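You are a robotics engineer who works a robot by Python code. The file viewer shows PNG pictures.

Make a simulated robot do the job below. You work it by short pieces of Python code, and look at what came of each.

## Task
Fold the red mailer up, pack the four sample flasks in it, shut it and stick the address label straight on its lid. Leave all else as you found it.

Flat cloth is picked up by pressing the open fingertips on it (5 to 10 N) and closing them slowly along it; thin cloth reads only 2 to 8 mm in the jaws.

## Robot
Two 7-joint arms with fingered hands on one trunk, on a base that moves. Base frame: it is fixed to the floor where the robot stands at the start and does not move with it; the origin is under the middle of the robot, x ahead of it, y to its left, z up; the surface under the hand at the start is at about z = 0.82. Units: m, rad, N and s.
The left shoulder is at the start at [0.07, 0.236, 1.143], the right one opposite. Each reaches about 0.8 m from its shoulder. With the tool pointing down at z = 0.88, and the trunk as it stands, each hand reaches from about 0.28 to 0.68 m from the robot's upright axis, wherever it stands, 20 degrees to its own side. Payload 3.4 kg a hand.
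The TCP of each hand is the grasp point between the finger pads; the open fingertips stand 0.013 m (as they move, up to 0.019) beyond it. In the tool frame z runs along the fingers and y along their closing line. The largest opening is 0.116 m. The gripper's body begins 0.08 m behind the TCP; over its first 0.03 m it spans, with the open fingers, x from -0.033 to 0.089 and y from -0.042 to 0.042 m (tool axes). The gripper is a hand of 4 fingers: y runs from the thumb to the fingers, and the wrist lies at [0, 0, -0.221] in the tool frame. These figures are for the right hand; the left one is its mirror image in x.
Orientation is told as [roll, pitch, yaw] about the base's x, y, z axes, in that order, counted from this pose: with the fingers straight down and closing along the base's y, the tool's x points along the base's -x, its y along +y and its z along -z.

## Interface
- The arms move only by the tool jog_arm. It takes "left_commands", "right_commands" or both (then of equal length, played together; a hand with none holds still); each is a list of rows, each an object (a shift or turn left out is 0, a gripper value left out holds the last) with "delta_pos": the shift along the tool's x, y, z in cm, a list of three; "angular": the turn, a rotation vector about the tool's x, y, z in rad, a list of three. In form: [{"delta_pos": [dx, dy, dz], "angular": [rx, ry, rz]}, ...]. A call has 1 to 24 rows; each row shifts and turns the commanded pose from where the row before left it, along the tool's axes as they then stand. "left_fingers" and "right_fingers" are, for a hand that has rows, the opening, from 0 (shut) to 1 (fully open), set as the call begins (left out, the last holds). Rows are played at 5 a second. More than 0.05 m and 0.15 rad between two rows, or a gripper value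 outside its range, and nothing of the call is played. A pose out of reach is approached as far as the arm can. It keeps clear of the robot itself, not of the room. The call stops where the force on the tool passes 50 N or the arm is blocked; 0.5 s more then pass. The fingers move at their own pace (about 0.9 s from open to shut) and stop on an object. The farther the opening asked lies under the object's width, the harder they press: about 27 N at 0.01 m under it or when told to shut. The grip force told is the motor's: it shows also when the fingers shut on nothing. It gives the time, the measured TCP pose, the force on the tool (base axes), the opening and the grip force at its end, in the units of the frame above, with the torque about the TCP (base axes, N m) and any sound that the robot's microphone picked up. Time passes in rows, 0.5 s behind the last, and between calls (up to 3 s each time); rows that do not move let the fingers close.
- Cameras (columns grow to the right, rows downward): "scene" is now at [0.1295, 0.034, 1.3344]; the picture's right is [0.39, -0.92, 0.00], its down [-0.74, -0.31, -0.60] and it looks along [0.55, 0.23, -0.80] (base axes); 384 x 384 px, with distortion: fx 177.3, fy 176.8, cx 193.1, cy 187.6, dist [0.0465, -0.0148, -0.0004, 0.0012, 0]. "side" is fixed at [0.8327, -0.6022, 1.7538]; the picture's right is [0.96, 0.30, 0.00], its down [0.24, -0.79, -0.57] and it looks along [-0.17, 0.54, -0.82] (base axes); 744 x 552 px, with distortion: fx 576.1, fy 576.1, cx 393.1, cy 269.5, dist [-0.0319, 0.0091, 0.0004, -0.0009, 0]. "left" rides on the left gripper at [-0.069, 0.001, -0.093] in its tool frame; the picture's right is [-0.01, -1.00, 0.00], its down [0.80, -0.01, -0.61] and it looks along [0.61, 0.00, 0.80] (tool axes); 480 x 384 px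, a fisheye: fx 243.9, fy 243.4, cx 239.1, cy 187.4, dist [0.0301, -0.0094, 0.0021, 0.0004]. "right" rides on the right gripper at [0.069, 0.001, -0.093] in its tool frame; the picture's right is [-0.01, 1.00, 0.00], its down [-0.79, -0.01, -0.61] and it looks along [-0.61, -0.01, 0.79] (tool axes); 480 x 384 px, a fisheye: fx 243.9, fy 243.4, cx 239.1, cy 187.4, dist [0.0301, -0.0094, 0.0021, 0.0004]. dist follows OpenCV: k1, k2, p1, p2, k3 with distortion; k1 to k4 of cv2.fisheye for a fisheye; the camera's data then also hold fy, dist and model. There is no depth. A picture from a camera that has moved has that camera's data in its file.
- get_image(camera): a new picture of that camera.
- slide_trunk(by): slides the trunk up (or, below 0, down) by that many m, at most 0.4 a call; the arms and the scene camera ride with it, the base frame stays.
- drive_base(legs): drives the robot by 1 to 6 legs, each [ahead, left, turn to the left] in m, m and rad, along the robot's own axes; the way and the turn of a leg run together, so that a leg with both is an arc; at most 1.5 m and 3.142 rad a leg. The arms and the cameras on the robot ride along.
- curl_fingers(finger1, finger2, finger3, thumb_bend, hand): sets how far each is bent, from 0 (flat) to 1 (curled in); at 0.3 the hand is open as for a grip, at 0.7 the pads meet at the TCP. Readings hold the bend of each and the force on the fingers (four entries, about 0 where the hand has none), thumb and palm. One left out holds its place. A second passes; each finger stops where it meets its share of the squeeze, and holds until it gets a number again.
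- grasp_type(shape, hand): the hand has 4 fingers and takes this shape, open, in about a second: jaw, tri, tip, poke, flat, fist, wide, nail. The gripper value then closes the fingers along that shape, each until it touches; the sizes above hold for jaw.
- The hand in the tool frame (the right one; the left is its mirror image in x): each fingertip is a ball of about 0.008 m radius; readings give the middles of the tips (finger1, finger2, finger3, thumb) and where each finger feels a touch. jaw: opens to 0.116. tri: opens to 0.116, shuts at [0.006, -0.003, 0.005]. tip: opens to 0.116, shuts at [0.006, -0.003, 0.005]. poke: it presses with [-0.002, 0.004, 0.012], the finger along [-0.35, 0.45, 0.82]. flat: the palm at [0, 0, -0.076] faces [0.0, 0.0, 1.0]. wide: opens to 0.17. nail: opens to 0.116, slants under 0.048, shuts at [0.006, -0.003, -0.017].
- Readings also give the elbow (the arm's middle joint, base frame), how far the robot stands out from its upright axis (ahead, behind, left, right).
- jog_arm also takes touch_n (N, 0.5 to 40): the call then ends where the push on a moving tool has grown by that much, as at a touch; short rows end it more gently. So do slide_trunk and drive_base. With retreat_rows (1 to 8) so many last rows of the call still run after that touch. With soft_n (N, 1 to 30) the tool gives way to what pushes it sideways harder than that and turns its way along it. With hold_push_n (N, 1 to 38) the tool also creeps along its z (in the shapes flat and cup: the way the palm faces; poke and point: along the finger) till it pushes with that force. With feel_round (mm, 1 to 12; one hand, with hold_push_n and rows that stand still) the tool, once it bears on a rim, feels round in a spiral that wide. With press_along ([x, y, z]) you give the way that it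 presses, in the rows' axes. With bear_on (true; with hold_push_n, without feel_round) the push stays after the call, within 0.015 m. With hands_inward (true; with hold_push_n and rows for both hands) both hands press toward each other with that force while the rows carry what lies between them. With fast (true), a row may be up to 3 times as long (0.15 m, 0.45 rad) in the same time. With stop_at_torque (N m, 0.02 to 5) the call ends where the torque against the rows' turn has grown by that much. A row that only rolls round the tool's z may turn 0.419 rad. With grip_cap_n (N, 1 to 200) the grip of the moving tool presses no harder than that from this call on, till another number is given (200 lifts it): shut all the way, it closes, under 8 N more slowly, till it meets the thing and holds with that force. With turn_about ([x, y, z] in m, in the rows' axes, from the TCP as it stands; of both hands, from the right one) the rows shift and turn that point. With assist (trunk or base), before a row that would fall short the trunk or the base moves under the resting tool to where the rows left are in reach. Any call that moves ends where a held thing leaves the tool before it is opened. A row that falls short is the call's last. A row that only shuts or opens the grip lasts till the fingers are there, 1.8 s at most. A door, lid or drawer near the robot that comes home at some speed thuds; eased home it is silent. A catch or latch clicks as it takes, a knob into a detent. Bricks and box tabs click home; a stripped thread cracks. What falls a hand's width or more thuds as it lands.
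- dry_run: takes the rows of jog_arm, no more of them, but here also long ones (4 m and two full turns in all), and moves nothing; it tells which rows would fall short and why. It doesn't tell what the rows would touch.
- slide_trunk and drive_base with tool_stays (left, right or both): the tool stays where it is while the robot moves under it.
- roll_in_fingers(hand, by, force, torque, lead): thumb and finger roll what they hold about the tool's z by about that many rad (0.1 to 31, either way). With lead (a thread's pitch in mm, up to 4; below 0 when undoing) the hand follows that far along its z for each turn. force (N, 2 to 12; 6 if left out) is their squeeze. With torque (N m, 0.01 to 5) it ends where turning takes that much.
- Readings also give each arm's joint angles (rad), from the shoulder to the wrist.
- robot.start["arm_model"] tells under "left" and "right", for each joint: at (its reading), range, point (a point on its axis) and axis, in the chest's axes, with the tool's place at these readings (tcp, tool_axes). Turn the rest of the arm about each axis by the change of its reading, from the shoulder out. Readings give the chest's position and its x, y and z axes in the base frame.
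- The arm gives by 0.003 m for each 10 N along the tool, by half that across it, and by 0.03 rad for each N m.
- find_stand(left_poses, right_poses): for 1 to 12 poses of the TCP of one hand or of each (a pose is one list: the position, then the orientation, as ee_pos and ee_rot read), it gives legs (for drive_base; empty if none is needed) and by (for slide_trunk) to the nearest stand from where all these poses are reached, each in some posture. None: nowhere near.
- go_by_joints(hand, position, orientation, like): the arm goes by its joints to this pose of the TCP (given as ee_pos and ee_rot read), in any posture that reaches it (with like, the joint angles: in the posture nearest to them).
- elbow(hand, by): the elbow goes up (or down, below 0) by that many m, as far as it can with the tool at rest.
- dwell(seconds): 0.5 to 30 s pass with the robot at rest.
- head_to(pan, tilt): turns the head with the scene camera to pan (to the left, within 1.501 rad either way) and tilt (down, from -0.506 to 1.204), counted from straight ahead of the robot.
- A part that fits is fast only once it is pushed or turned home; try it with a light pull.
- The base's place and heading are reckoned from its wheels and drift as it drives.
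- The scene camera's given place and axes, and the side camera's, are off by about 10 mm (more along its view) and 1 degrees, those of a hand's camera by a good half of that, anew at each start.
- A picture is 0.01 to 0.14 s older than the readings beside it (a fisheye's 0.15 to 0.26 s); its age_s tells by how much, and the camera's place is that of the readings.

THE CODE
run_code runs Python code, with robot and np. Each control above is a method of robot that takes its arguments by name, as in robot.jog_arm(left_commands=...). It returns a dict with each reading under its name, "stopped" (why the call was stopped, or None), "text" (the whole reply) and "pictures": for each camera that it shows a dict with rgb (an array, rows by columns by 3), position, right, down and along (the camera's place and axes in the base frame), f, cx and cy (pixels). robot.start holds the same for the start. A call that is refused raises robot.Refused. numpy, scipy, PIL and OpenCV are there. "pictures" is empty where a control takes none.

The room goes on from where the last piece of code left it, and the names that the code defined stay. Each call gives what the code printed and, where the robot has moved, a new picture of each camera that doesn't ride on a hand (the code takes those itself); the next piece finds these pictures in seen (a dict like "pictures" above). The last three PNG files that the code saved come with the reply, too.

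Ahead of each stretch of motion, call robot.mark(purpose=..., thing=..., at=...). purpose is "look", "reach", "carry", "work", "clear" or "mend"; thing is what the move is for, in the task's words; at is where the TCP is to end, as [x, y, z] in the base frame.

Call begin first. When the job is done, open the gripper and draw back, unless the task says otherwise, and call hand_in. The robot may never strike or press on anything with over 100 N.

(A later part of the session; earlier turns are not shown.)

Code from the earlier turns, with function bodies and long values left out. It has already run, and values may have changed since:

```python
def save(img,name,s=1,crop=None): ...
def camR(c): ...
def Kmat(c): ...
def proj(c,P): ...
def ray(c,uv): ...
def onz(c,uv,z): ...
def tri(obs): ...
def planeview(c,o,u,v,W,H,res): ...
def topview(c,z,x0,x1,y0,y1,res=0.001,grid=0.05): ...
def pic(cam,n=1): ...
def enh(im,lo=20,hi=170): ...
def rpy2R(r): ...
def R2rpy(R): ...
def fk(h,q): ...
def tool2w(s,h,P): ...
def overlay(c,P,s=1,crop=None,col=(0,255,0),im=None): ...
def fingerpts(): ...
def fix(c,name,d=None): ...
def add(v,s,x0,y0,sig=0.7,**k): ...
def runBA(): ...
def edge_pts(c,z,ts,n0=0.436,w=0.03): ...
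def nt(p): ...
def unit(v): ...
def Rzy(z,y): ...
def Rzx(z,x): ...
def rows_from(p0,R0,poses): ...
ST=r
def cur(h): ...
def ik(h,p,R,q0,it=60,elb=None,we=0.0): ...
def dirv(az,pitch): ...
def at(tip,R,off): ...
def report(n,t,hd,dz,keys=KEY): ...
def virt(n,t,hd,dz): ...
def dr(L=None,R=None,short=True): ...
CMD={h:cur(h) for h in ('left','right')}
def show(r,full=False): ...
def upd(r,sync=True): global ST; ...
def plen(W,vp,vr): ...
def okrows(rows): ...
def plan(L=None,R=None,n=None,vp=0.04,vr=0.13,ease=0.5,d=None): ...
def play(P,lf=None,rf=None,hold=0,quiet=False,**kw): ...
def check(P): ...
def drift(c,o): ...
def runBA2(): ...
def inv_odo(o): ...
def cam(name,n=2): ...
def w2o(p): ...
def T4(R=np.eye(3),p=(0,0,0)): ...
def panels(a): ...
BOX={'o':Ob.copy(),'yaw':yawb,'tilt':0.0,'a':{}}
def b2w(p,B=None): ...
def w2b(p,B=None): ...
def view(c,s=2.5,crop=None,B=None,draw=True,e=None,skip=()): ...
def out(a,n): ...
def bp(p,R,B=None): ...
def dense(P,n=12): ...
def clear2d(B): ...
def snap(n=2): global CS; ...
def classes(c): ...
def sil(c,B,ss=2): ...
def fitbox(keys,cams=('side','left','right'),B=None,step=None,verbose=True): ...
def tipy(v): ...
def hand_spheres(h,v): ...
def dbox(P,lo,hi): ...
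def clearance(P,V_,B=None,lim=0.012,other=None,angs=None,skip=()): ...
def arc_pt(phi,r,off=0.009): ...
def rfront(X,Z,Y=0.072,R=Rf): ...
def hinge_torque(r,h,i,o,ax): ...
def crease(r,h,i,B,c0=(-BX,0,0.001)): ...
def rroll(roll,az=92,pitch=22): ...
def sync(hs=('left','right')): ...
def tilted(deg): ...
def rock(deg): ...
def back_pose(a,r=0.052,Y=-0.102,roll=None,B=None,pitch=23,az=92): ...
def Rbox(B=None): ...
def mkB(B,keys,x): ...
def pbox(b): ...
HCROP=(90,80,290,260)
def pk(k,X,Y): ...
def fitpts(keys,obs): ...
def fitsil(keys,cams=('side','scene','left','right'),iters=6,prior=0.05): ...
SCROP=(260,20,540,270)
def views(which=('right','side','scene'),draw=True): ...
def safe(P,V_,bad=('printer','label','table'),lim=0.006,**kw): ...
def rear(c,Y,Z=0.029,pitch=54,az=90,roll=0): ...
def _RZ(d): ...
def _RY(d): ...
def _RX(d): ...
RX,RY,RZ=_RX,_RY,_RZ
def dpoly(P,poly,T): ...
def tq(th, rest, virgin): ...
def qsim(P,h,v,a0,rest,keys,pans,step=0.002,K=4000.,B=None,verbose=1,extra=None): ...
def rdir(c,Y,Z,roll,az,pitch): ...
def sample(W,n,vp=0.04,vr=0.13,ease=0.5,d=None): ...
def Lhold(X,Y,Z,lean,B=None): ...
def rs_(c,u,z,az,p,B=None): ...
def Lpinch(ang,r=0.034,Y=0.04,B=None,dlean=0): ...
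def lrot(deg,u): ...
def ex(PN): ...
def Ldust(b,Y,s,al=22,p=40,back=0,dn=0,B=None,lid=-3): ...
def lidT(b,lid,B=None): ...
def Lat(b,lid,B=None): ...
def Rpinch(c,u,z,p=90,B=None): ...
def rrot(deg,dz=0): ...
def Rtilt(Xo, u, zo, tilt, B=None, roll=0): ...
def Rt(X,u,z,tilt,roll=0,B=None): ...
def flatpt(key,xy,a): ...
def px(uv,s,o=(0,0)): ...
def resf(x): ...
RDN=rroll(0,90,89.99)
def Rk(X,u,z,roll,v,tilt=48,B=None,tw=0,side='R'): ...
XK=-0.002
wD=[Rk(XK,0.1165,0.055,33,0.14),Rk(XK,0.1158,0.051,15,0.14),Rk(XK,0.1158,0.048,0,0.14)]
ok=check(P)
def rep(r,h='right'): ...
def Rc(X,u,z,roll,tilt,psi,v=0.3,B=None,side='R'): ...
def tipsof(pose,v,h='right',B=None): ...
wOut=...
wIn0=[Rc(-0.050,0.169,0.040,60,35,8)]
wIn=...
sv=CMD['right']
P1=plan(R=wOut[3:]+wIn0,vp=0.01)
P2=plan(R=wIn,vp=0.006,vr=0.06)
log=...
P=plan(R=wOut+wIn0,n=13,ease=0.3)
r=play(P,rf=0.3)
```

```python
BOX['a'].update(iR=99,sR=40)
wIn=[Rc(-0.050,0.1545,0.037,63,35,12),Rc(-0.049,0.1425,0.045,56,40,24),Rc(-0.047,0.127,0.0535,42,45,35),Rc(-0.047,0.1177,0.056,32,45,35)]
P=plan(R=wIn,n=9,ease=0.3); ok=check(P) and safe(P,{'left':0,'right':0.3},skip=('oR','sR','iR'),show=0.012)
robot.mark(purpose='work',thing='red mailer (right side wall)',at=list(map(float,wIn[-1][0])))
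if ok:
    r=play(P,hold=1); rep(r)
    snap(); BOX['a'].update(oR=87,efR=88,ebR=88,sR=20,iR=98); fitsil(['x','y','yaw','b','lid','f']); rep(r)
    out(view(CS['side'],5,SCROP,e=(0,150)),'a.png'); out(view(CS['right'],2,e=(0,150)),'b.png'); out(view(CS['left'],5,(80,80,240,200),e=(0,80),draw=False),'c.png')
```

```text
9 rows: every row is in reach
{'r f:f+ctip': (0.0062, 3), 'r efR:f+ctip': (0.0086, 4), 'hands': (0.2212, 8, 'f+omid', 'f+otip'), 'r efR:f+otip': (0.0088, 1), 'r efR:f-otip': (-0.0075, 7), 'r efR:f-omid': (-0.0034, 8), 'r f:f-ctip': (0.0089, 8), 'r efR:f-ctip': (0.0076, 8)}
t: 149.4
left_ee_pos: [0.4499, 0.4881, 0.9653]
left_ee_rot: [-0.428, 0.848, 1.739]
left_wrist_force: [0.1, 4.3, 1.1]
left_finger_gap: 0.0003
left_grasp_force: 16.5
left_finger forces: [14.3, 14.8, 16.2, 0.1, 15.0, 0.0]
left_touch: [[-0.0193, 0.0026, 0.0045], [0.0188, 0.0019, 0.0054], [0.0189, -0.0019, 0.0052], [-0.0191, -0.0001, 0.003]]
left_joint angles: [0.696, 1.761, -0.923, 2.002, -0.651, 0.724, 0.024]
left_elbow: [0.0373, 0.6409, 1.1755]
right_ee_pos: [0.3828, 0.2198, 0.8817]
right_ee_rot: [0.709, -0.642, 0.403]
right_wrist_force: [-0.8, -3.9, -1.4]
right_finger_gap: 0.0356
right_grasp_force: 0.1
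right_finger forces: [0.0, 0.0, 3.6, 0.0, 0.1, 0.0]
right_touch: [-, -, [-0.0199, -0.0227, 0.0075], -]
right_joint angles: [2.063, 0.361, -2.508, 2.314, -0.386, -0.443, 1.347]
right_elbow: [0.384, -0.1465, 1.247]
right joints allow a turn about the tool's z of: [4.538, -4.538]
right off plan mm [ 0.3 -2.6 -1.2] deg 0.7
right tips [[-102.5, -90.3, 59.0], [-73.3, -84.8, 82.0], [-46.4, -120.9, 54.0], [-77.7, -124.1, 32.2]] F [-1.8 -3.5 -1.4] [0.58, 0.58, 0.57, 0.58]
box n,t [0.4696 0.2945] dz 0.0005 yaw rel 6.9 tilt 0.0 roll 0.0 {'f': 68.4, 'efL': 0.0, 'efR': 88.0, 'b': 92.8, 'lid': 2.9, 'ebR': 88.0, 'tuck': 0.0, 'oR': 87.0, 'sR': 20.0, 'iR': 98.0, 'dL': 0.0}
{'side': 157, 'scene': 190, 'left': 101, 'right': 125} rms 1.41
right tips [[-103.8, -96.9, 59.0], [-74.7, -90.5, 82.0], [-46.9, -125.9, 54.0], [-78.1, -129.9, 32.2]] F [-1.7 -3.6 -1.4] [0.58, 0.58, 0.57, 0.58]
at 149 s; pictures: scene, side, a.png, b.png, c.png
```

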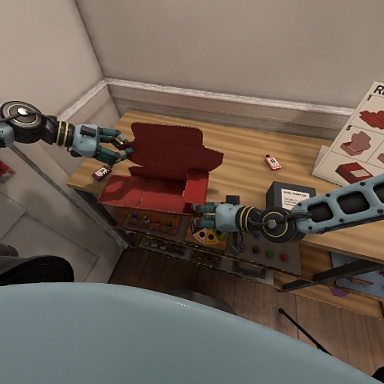

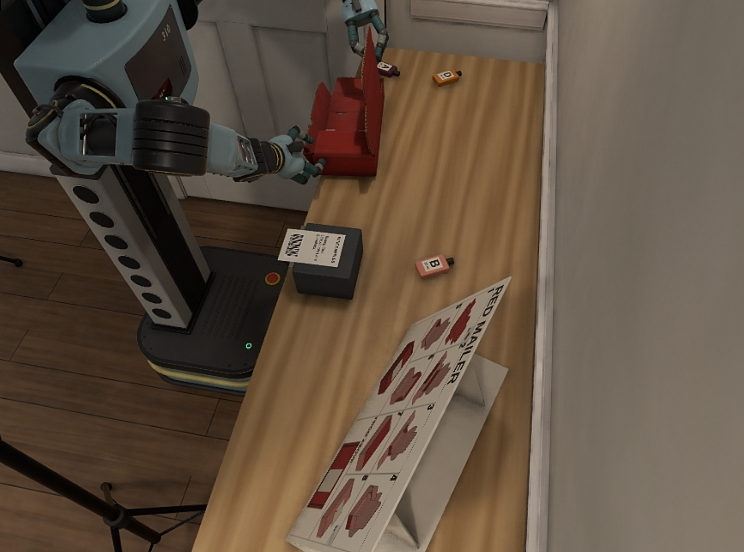

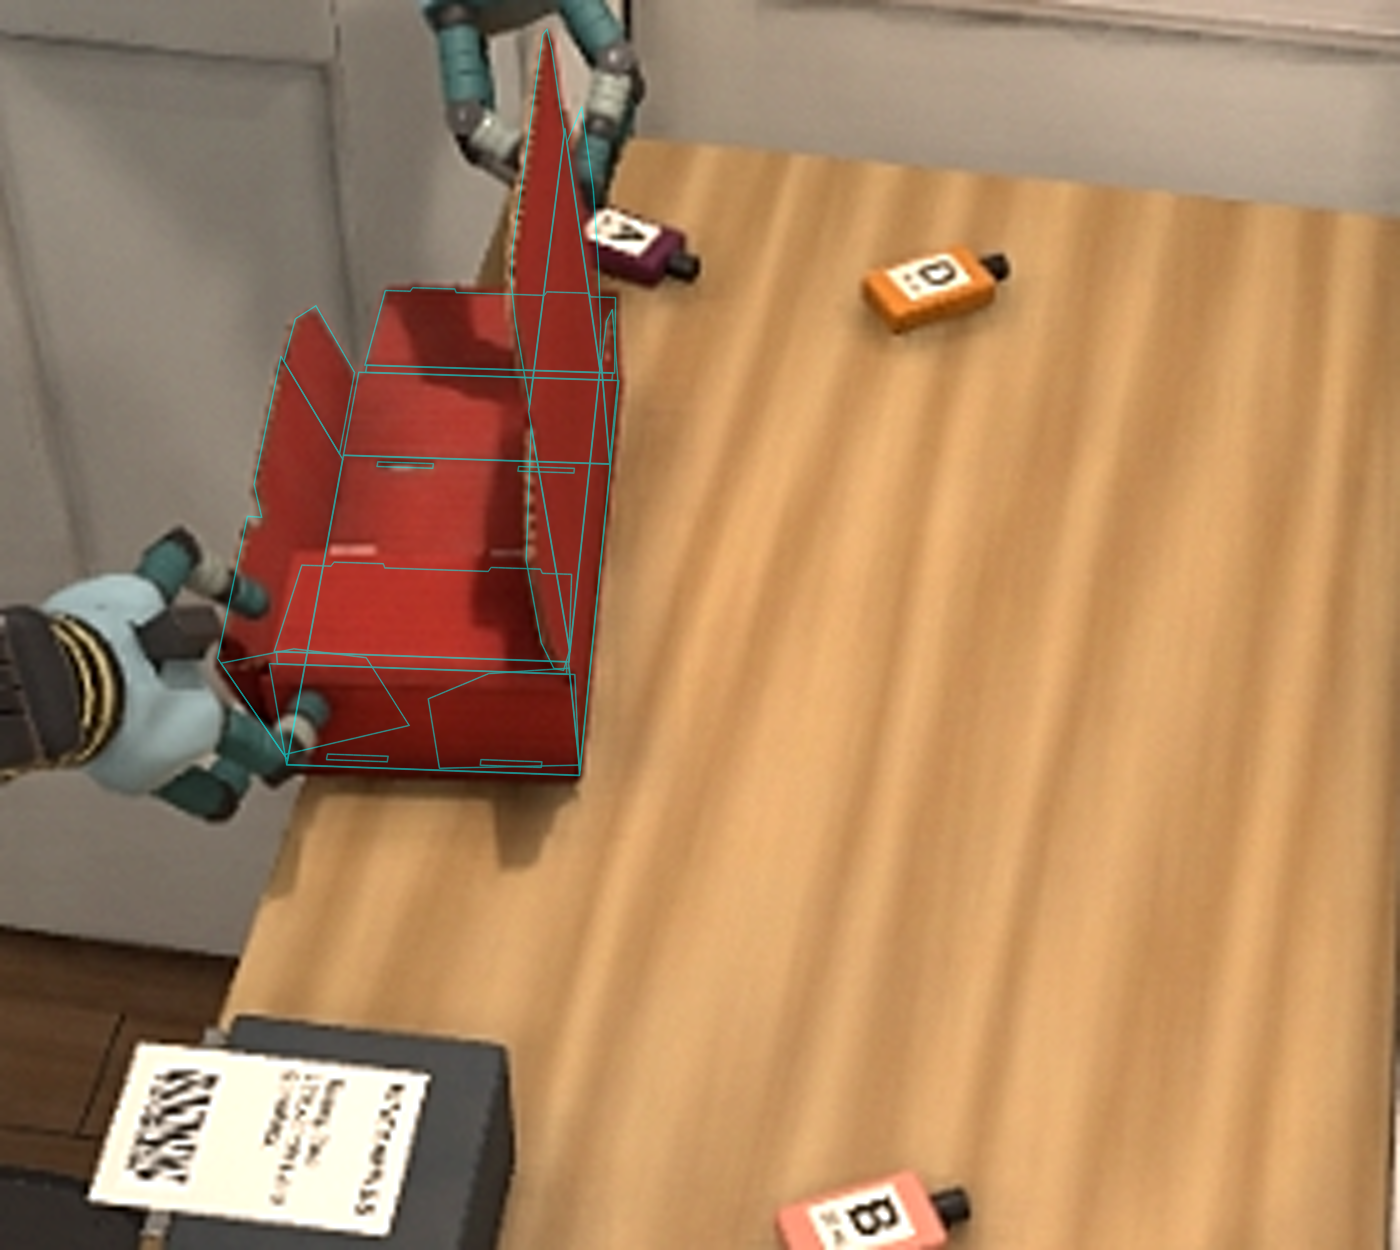

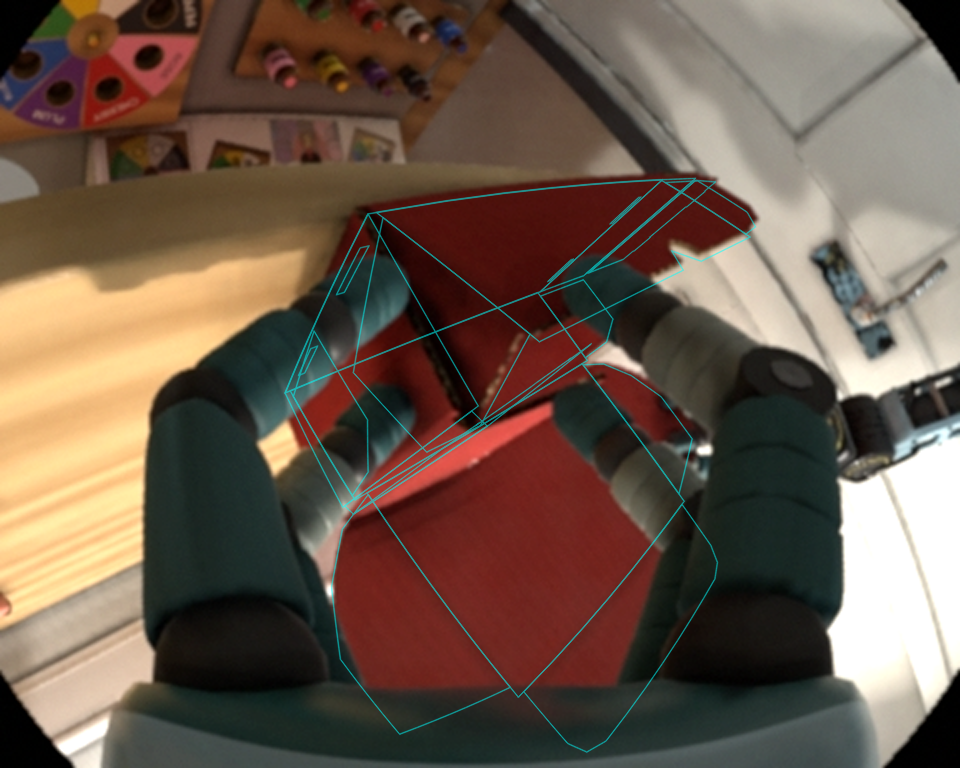

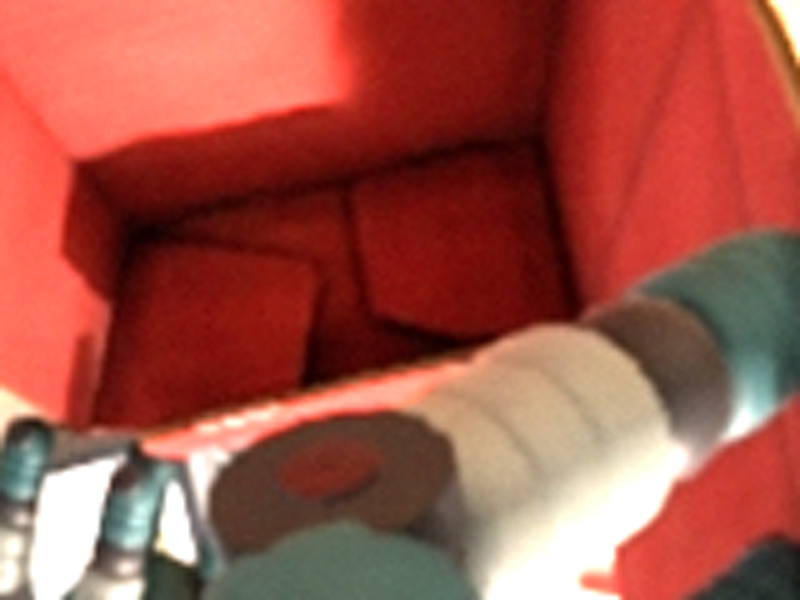

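```python
w5=[Rc(-0.0495,0.1235,0.0545,32,45,16),Rc(-0.052,0.1185,0.055,32,45,-3.5)]
for w in w5: print(tipsof(w,0.3))
P=plan(R=w5,n=7,ease=0.3); ok=check(P)
robot.mark(purpose='work',thing='red mailer (front wall upright)',at=list(map(float,w5[-1][0])))
if ok:
    r=play(P,hold=1); rep(r)
    snap(); BOX['a'].update(oR=87,sR=46,iR=100,f=87); fitsil(['x','y','yaw','b','lid','f']); rep(r)
    out(view(CS['side'],5,SCROP,e=(0,150)),'a.png'); out(view(CS['right'],2,e=(0,150)),'b.png'); out(view(CS['left'],5,(80,80,240,200),e=(0,80),draw=False),'c.png')
```

```text
[[-91, -76, 59], [-61, -82, 81], [-49, -123, 54], [-79, -117, 32]]
[[-75, -60, 59], [-49, -76, 82], [-52, -118, 55], [-78, -103, 32]]
7 rows: every row is in reach
t: 151.3
left_ee_pos: [0.4499, 0.4882, 0.9653]
left_ee_rot: [-0.429, 0.85, 1.737]
left_wrist_force: [0.4, 4.3, 0.5]
left_finger_gap: 0.0003
left_grasp_force: 16.4
left_finger forces: [13.7, 15.2, 16.4, 0.0, 15.1, 0.1]
left_touch: [[-0.0187, 0.0029, 0.0048], [0.0188, 0.001, 0.0038], [0.0192, -0.002, 0.0042], [-0.0192, -0.0007, 0.0027]]
left_joint angles: [0.698, 1.763, -0.92, 2.005, -0.653, 0.728, 0.03]
left_elbow: [0.0359, 0.6409, 1.1752]
right_ee_pos: [0.3873, 0.242, 0.8805]
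right_ee_rot: [0.706, -0.653, -0.295]
right_wrist_force: [-0.2, -4.6, 0.4]
right_finger_gap: 0.0346
right_grasp_force: 0.1
right_finger forces: [1.3, 0.0, 3.3, 0.0, 0.0, 0.0]
right_touch: [[0.0141, 0.0269, 0.0146], -, [-0.0154, -0.0204, 0.0069], -]
right_joint angles: [1.984, -0.063, -2.257, 2.311, 0.435, -1.237, 1.457]
right_elbow: [0.3819, -0.0288, 1.2338]
right joints allow a turn about the tool's z of: [3.491, -0.698]
right off plan mm [ 0.2 -2.8 -1.4] deg 1.0
right tips [[-75.8, -63.9, 56.5], [-50.8, -77.1, 80.8], [-51.8, -121.9, 53.3], [-78.3, -105.5, 31.0]] F [-1.3 -4.4  0.4] [0.59, 0.58, 0.58, 0.58]
box n,t [0.4696 0.2943] dz 0.0005 yaw rel 5.4 tilt 0.0 roll 0.0 {'f': 91.9, 'efL': 0.0, 'efR': 88.0, 'b': 92.6, 'lid': 4.0, 'ebR': 88.0, 'tuck': 0.0, 'oR': 87.0, 'sR': 46.0, 'iR': 100.0, 'dL': 0.0}
{'side': 188, 'scene': 248, 'left': 118, 'right': 148} rms 1.48
right tips [[-74.0, -65.7, 56.5], [-48.6, -78.2, 80.8], [-48.4, -123.0, 53.3], [-75.4, -107.3, 31.0]] F [-1.2 -4.5  0.4] [0.59, 0.58, 0.58, 0.58]
at 151 s; pictures: scene, side, a.png, b.png, c.png
```

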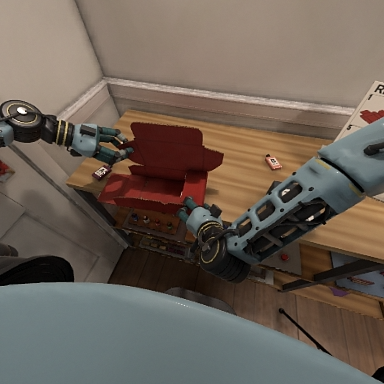

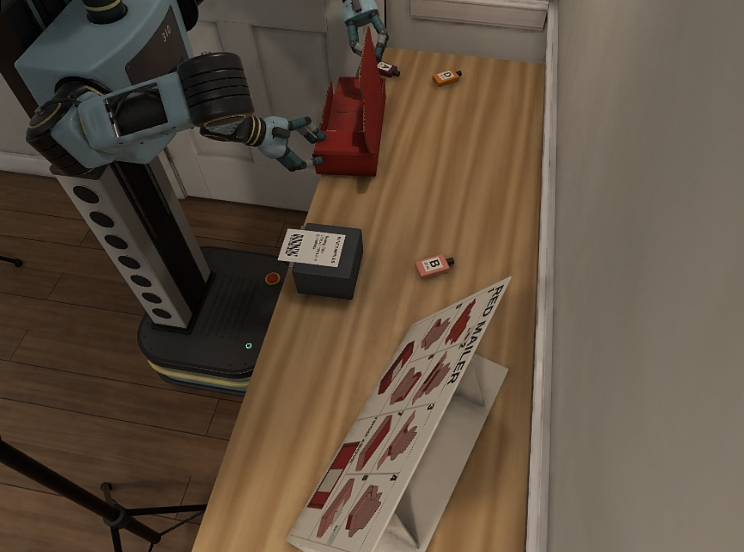

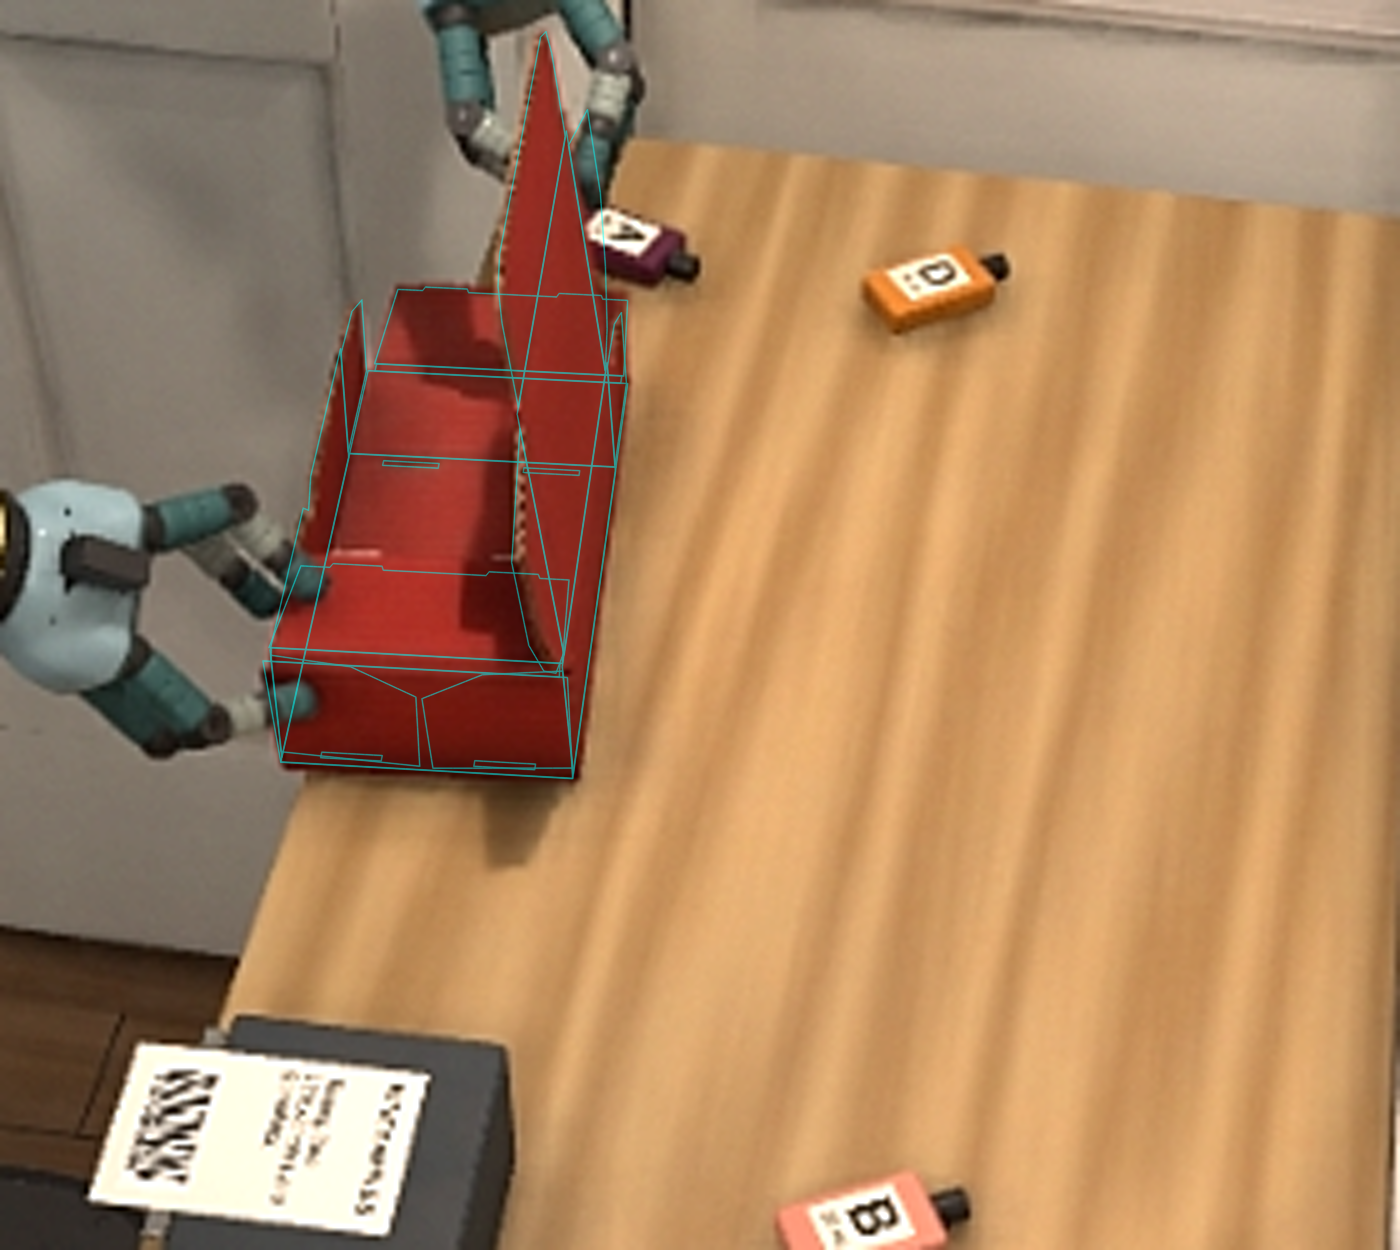

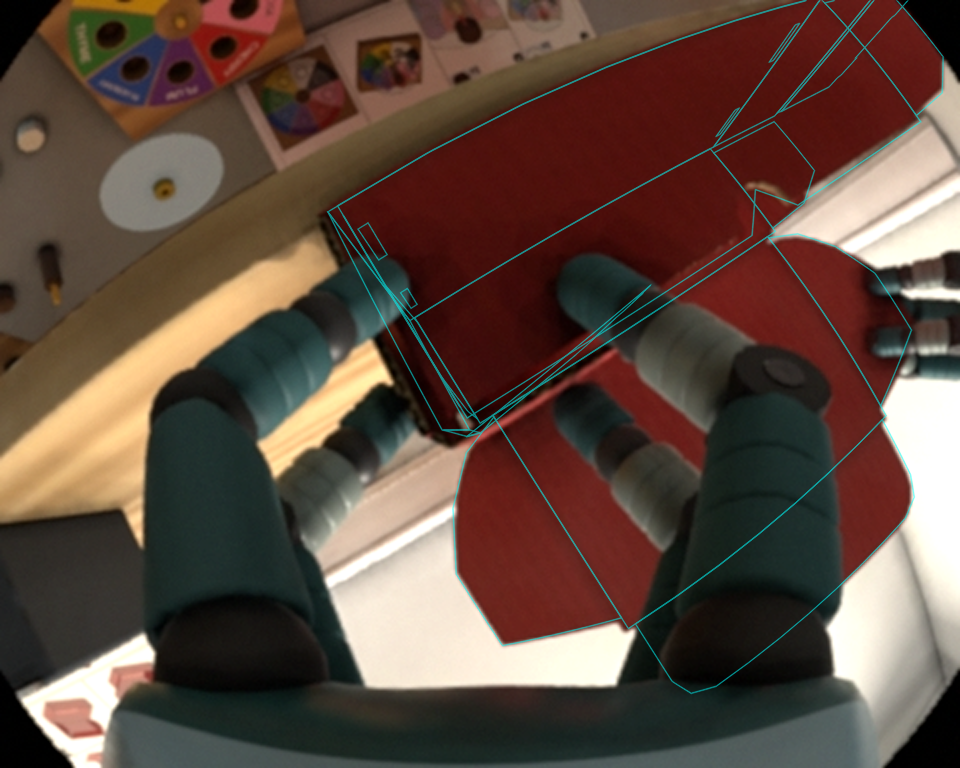

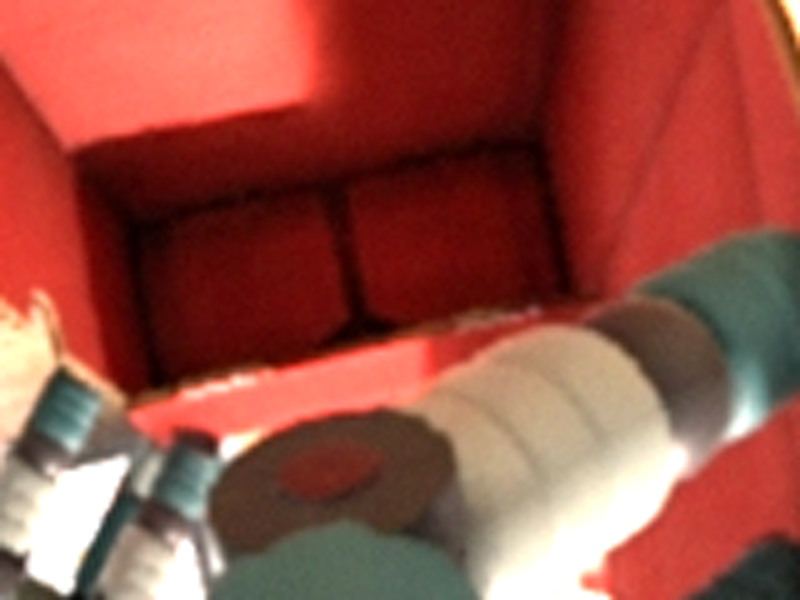

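```python
from scipy.optimize import brentq
def fclear(pose,v,f=88,h='right',which=('f+c','f-c')):
    c,rr,nm=hand_spheres(h,v); W=w2b(pose[0]+c@pose[1].T); d=dpoly(W,*panels(dict(BOX['a'],f=f))['f'])-rr
    side=W[:,0]<-0.066
    m=np.array([n.startswith(which) for n in nm]); d=np.where(side,d,-rr-0.002); return d[m].min()
def solve_psi(X,u,z,roll,tilt,v,f=88):
    return brentq(lambda p:fclear(Rc(X,u,z,roll,tilt,p,v),v,f),-12,12)
vD=0.14; spec=[(0.1165,0.056,28,40),(0.116,0.054,18,28),(0.116,0.049,7,12),(0.116,0.042,0,2),(0.116,0.035,0,0)]
wD=[]
for u,z,ro,ti in spec:
    try: ps=solve_psi(-0.049,u,z,ro,ti,vD)
    except Exception as e: ps=-8; print('fail')
    wD.append(Rc(-0.049,u,z,ro,ti,ps,vD)); print(round(ps,1),tipsof(wD[-1],vD))
b0,l0=BOX['a']['b'],BOX['a']['lid']; H0=np.linalg.inv(lidT(b0,l0))@T4(CMD['left'][1],CMD['left'][0])
P=plan(R=wD,n=11,ease=0.2); check(P)
log,rest=qsim(P['right'],'right',vD,dict(BOX['a'],oR=88,sR=42,jR=59),dict(oR=47,sR=42,jR=59),['oR','sR','jR'],['oR','sR','iR'],verbose=2)
safe(P,{'left':0,'right':vD},angs=[dict(l,f=88,b=88) for l in log],skip=('oR','sR','iR','efR'),show=0.008)
```

```text
-2.0 [[-77, -76, 50], [-48, -88, 71], [-49, -117, 56], [-78, -104, 34]]
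-8.8 [[-77, -75, 47], [-44, -86, 64], [-49, -116, 54], [-81, -105, 37]]
fail
-8 [[-81, -78, 45], [-45, -84, 53], [-49, -116, 49], [-86, -110, 41]]
-8.7 [[-82, -78, 41], [-44, -84, 42], [-49, -116, 42], [-87, -110, 41]]
-7.1 [[-83, -79, 35], [-45, -84, 35], [-49, -116, 35], [-87, -111, 35]]
11 rows: every row is in reach
0 {'oR': 89, 'sR': 49, 'jR': 65} {'oR:f-otip': 1.7, 'iR:f+otip': 0.8}
2 {'oR': 89, 'sR': 56, 'jR': 71} {'oR:f-otip': 2.3, 'iR:f+otip': 1.7}
4 {'oR': 89, 'sR': 61, 'jR': 77} {'oR:f-otip': 2.8, 'iR:f+otip': 2.1}
6 {'oR': 89, 'sR': 66, 'jR': 82} {'oR:f-otip': 3.1, 'iR:f+otip': 2.2}
8 {'oR': 88, 'sR': 69, 'jR': 86} {'oR:f-otip': 3.3, 'iR:f+otip': 2.1}
10 {'oR': 88, 'sR': 74, 'jR': 91} {'oR:f-otip': 3.6, 'iR:f+otip': 1.7}
rest {'oR': 47, 'sR': 42, 'jR': 59}
{'r f:f+cmid': (0.0, 10), 'r f:f+ctip': (-0.0007, 0), 'r f:f-cmid': (0.0068, 0), 'r f:f-ctip': (0.0008, 0), 'hands': (0.1772, 10, 'f+omid', 'palm'), 'r f:f+cprox': (0.0075, 10)}
at 151 s; pictures: scene, side
```

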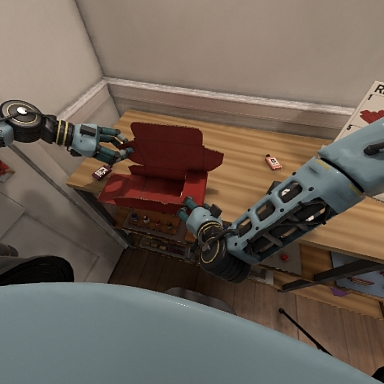

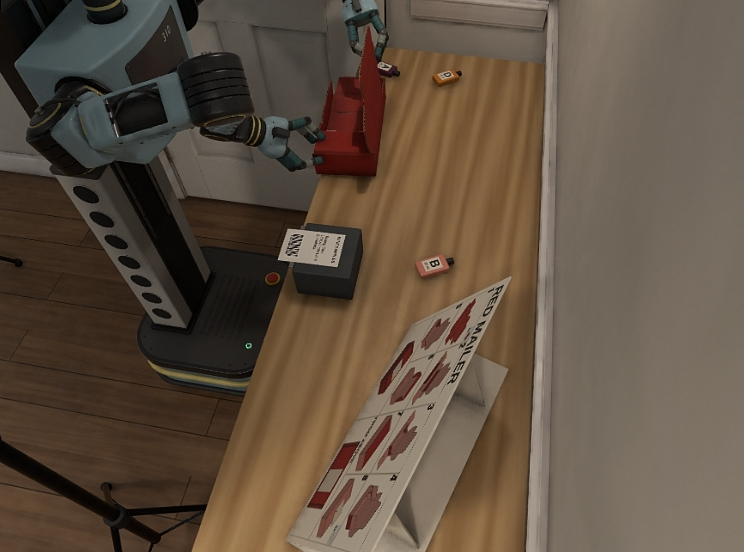

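```python
wD=[Rc(-0.049,u,z,ro,ti,ps,vD) for (u,z,ro,ti),ps in zip(spec,(-3,-8,-10,-9,-7.5))]
def both(L,nL,R,nR,dL=0,dR=0,**kw):
    PL=plan(L=L,n=nL,**kw)['left']; PR=plan(R=R,n=nR,**kw)['right']
    PL=[CMD['left']]*dL+PL; PR=[CMD['right']]*dR+PR; n=max(len(PL),len(PR))
    return {'left':PL+[PL[-1]]*(n-len(PL)),'right':PR+[PR[-1]]*(n-len(PR))}
P=both([Lat(88.5,4)],3,wD,11,dR=1,ease=0.2); ok=check(P)
robot.mark(purpose='work',thing='red mailer (right inner wall)',at=list(map(float,wD[-1][0])))
if ok:
    r=play(P,rf=vD,hold=1,touch_n=18); rep(r)
    snap(); BOX['a'].update(oR=89,efR=89,ebR=89,sR=75,iR=170,f=88,b=88); fitsil(['x','y','yaw','b','lid','f']); rep(r)
    out(view(CS['side'],5,SCROP,e=(0,150)),'a.png'); out(view(CS['right'],2,e=(0,150),draw=False),'b.png'); out(view(CS['left'],5,(80,80,240,200),e=(0,80),draw=False),'c.png')
```

```text
12 rows: every row is in reach
t: 154.7
left_ee_pos: [0.4585, 0.4895, 0.9671]
left_ee_rot: [-0.327, 0.848, 1.811]
left_wrist_force: [0.0, 2.5, 0.9]
left_finger_gap: 0.0003
left_grasp_force: 15.4
left_finger forces: [14.3, 16.5, 16.5, 0.0, 15.3, 0.0]
left_touch: [[-0.0184, 0.003, 0.0053], [0.0178, 0.001, 0.0051], [0.0182, -0.002, 0.0039], [-0.019, 0.0004, 0.0028]]
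left_joint angles: [0.679, 1.681, -0.846, 1.934, -0.75, 0.826, 0.161]
left_elbow: [0.0499, 0.6418, 1.1611]
right_ee_pos: [0.387, 0.2397, 0.8642]
right_ee_rot: [-0.004, -0.002, 0.083]
right_wrist_force: [1.1, -2.1, 3.1]
right_finger_gap: 0.0168
right_grasp_force: 0.0
right_finger forces: [0.7, 1.2, 3.4, 0.1, 0.0, 0.0]
right_touch: [[0.01, 0.0355, -0.0226], [-0.0195, 0.0096, 0.0071], [-0.0185, -0.0108, 0.0037], -]
right_joint angles: [1.925, -0.033, -2.056, 1.703, 1.899, -1.061, 0.033]
right_elbow: [0.3881, -0.0332, 1.2263]
left joints allow a turn about the tool's z of: [3.142, -4.014]
right joints allow a turn about the tool's z of: [2.967, -2.967]
left off plan mm [-0.8  2.1  0.2] deg 0.2
right off plan mm [-0.3  0.3  2.4] deg 0.3
right tips [[-83.1, -79.0, 37.6], [-44.6, -83.8, 36.9], [-49.6, -116.7, 38.4], [-86.6, -111.5, 38.2]] F [ 0.6 -2.3  3.1] [0.64, 0.65, 0.64, 0.64]
box n,t [0.4713 0.2943] dz 0.0005 yaw rel 4.2 tilt 0.0 roll 0.0 {'f': 79.8, 'efL': 0.0, 'efR': 89.0, 'b': 92.9, 'lid': 0.0, 'ebR': 89.0, 'tuck': 0.0, 'oR': 89.0, 'sR': 75.0, 'iR': 170.0, 'dL': 0.0}
{'side': 105, 'scene': 148, 'left': 104, 'right': 77} rms 1.48
right tips [[-83.2, -80.6, 37.6], [-44.6, -84.6, 36.9], [-48.9, -117.6, 38.4], [-86.0, -113.2, 38.2]] F [ 0.7 -2.3  3.1] [0.64, 0.65, 0.64, 0.64]
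at 155 s; pictures: scene, side, a.png, b.png, c.png
```

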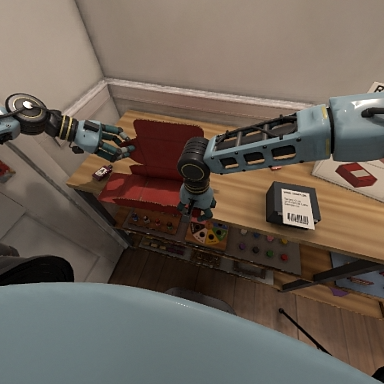

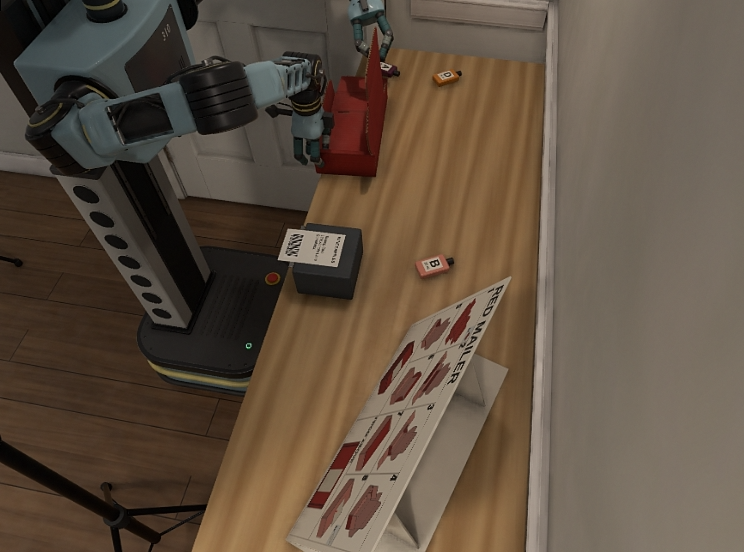

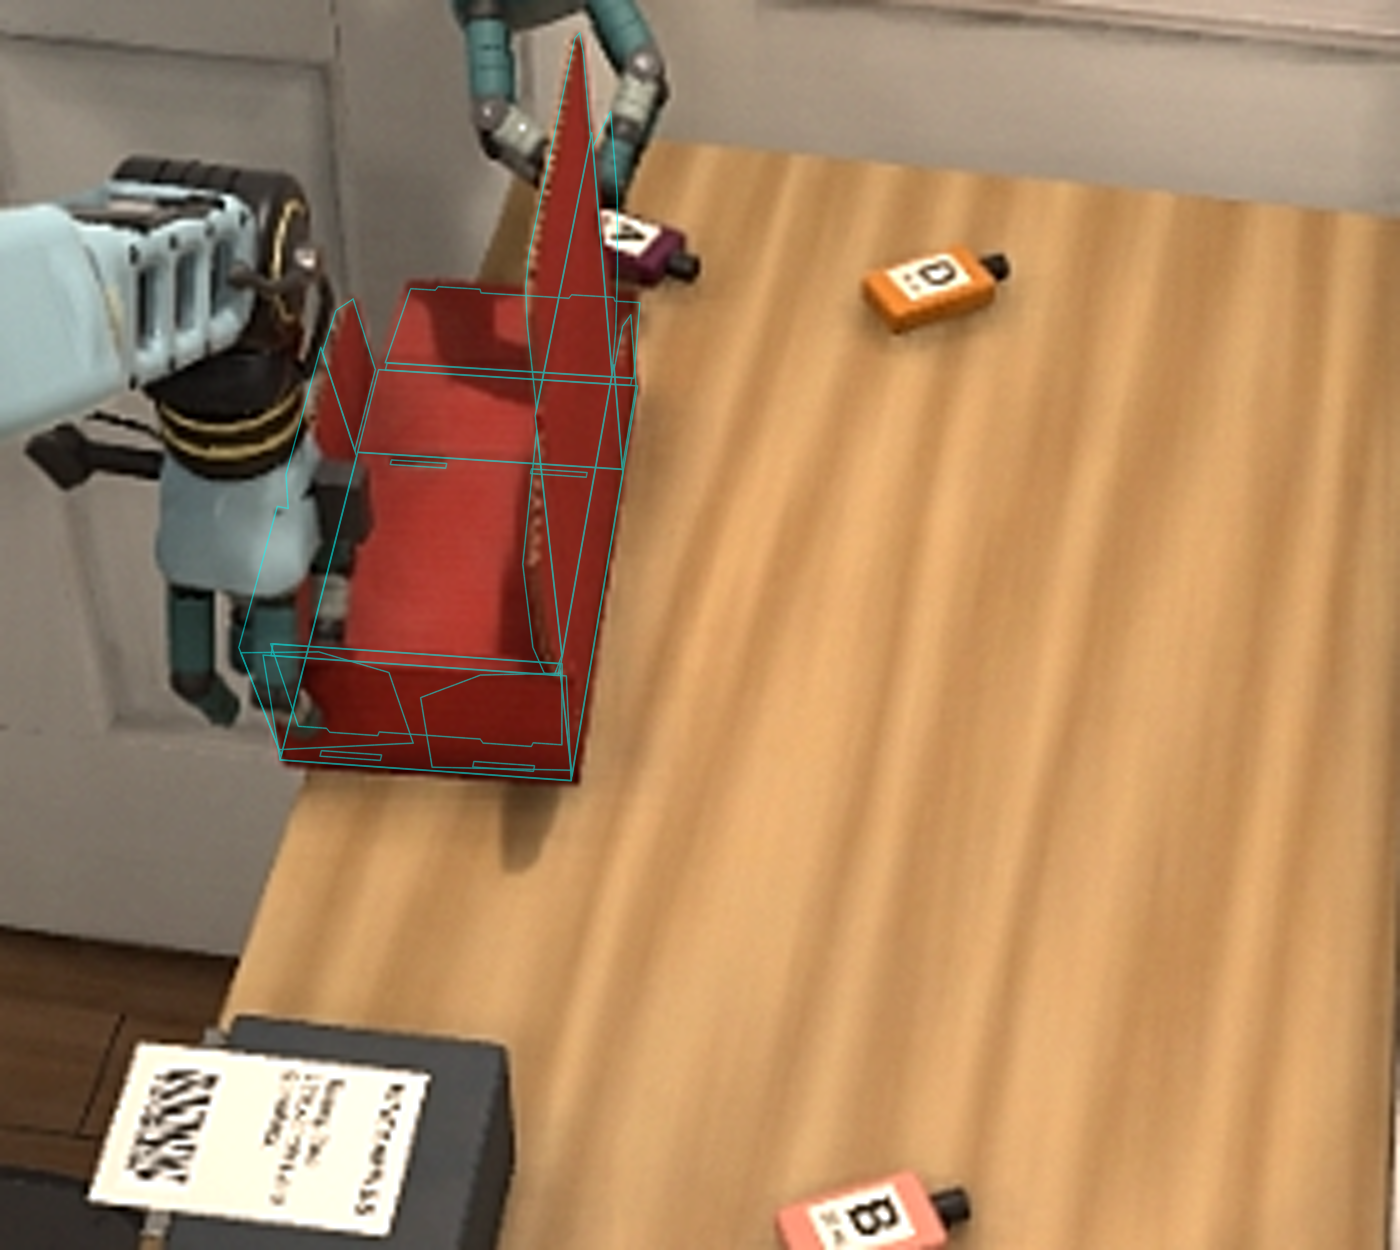

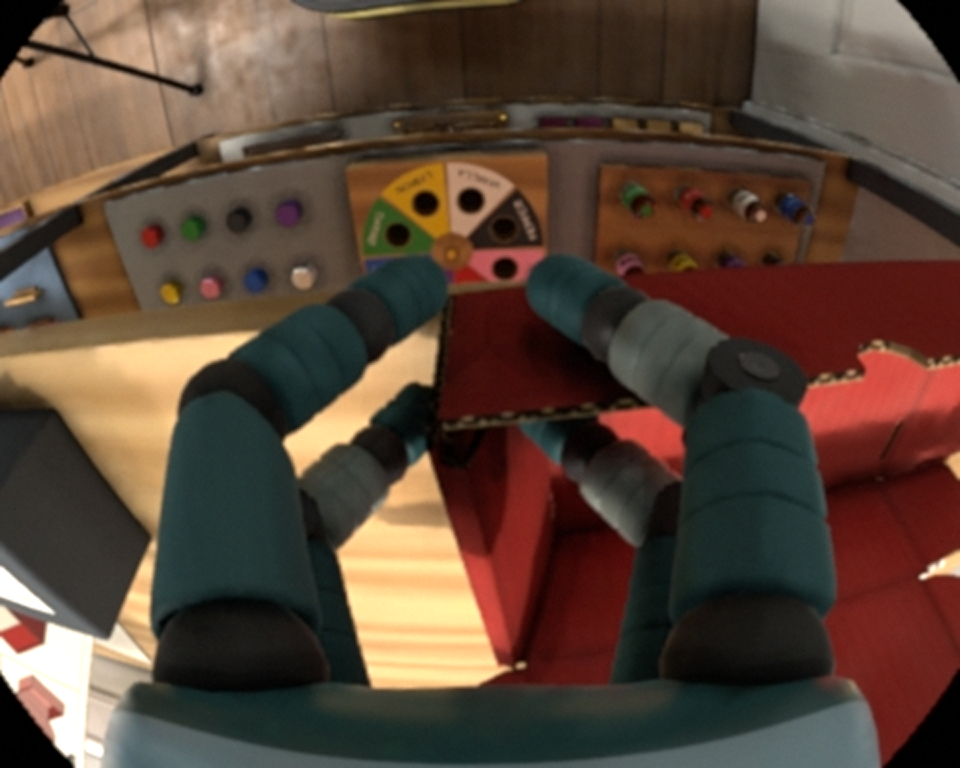

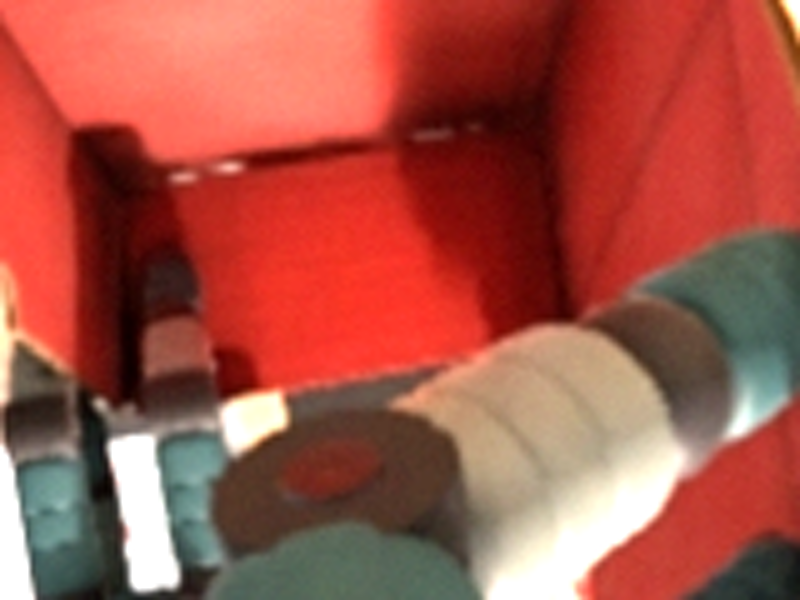

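```python
print(ST['right_touch'])
print(w2b(tool2w(ST,'right',np.array([[0.01,0.0355,-0.0226],[-0.0195,0.0096,0.0071],[-0.0185,-0.0108,0.0037]]))).round(4))
BOX['a'].update(f=87,b=89,lid=3,sR=75,iR=166)
fitsil(['x','y','yaw','b','lid'])
out(view(CS['right'],6,(170,110,330,350),e=(0,120)),'a.png'); out(view(CS['right'],6,(170,110,330,350),e=(0,120),draw=False),'b.png');  out(view(CS['left'],3,(0,0,320,280),e=(0,100)),'c.png')
```

```text
[[0.01, 0.0355, -0.0226], [-0.0195, 0.0096, 0.0071], [-0.0185, -0.0108, 0.0037], None]
[[-0.0717 -0.0619  0.0648]
 [-0.0452 -0.0911  0.0353]
 [-0.0485 -0.1112  0.0388]]
box n,t [0.4711 0.2941] dz 0.0005 yaw rel 4.4 tilt 0.0 roll 0.0 {'f': 87.0, 'efL': 0.0, 'efR': 89.0, 'b': 92.5, 'lid': 0.5, 'ebR': 89.0, 'tuck': 0.0, 'oR': 89.0, 'sR': 75.0, 'iR': 166.0, 'dL': 0.0}
{'side': 104, 'scene': 140, 'left': 95, 'right': 76} rms 1.40
at 155 s; pictures: a.png, b.png, c.png
```

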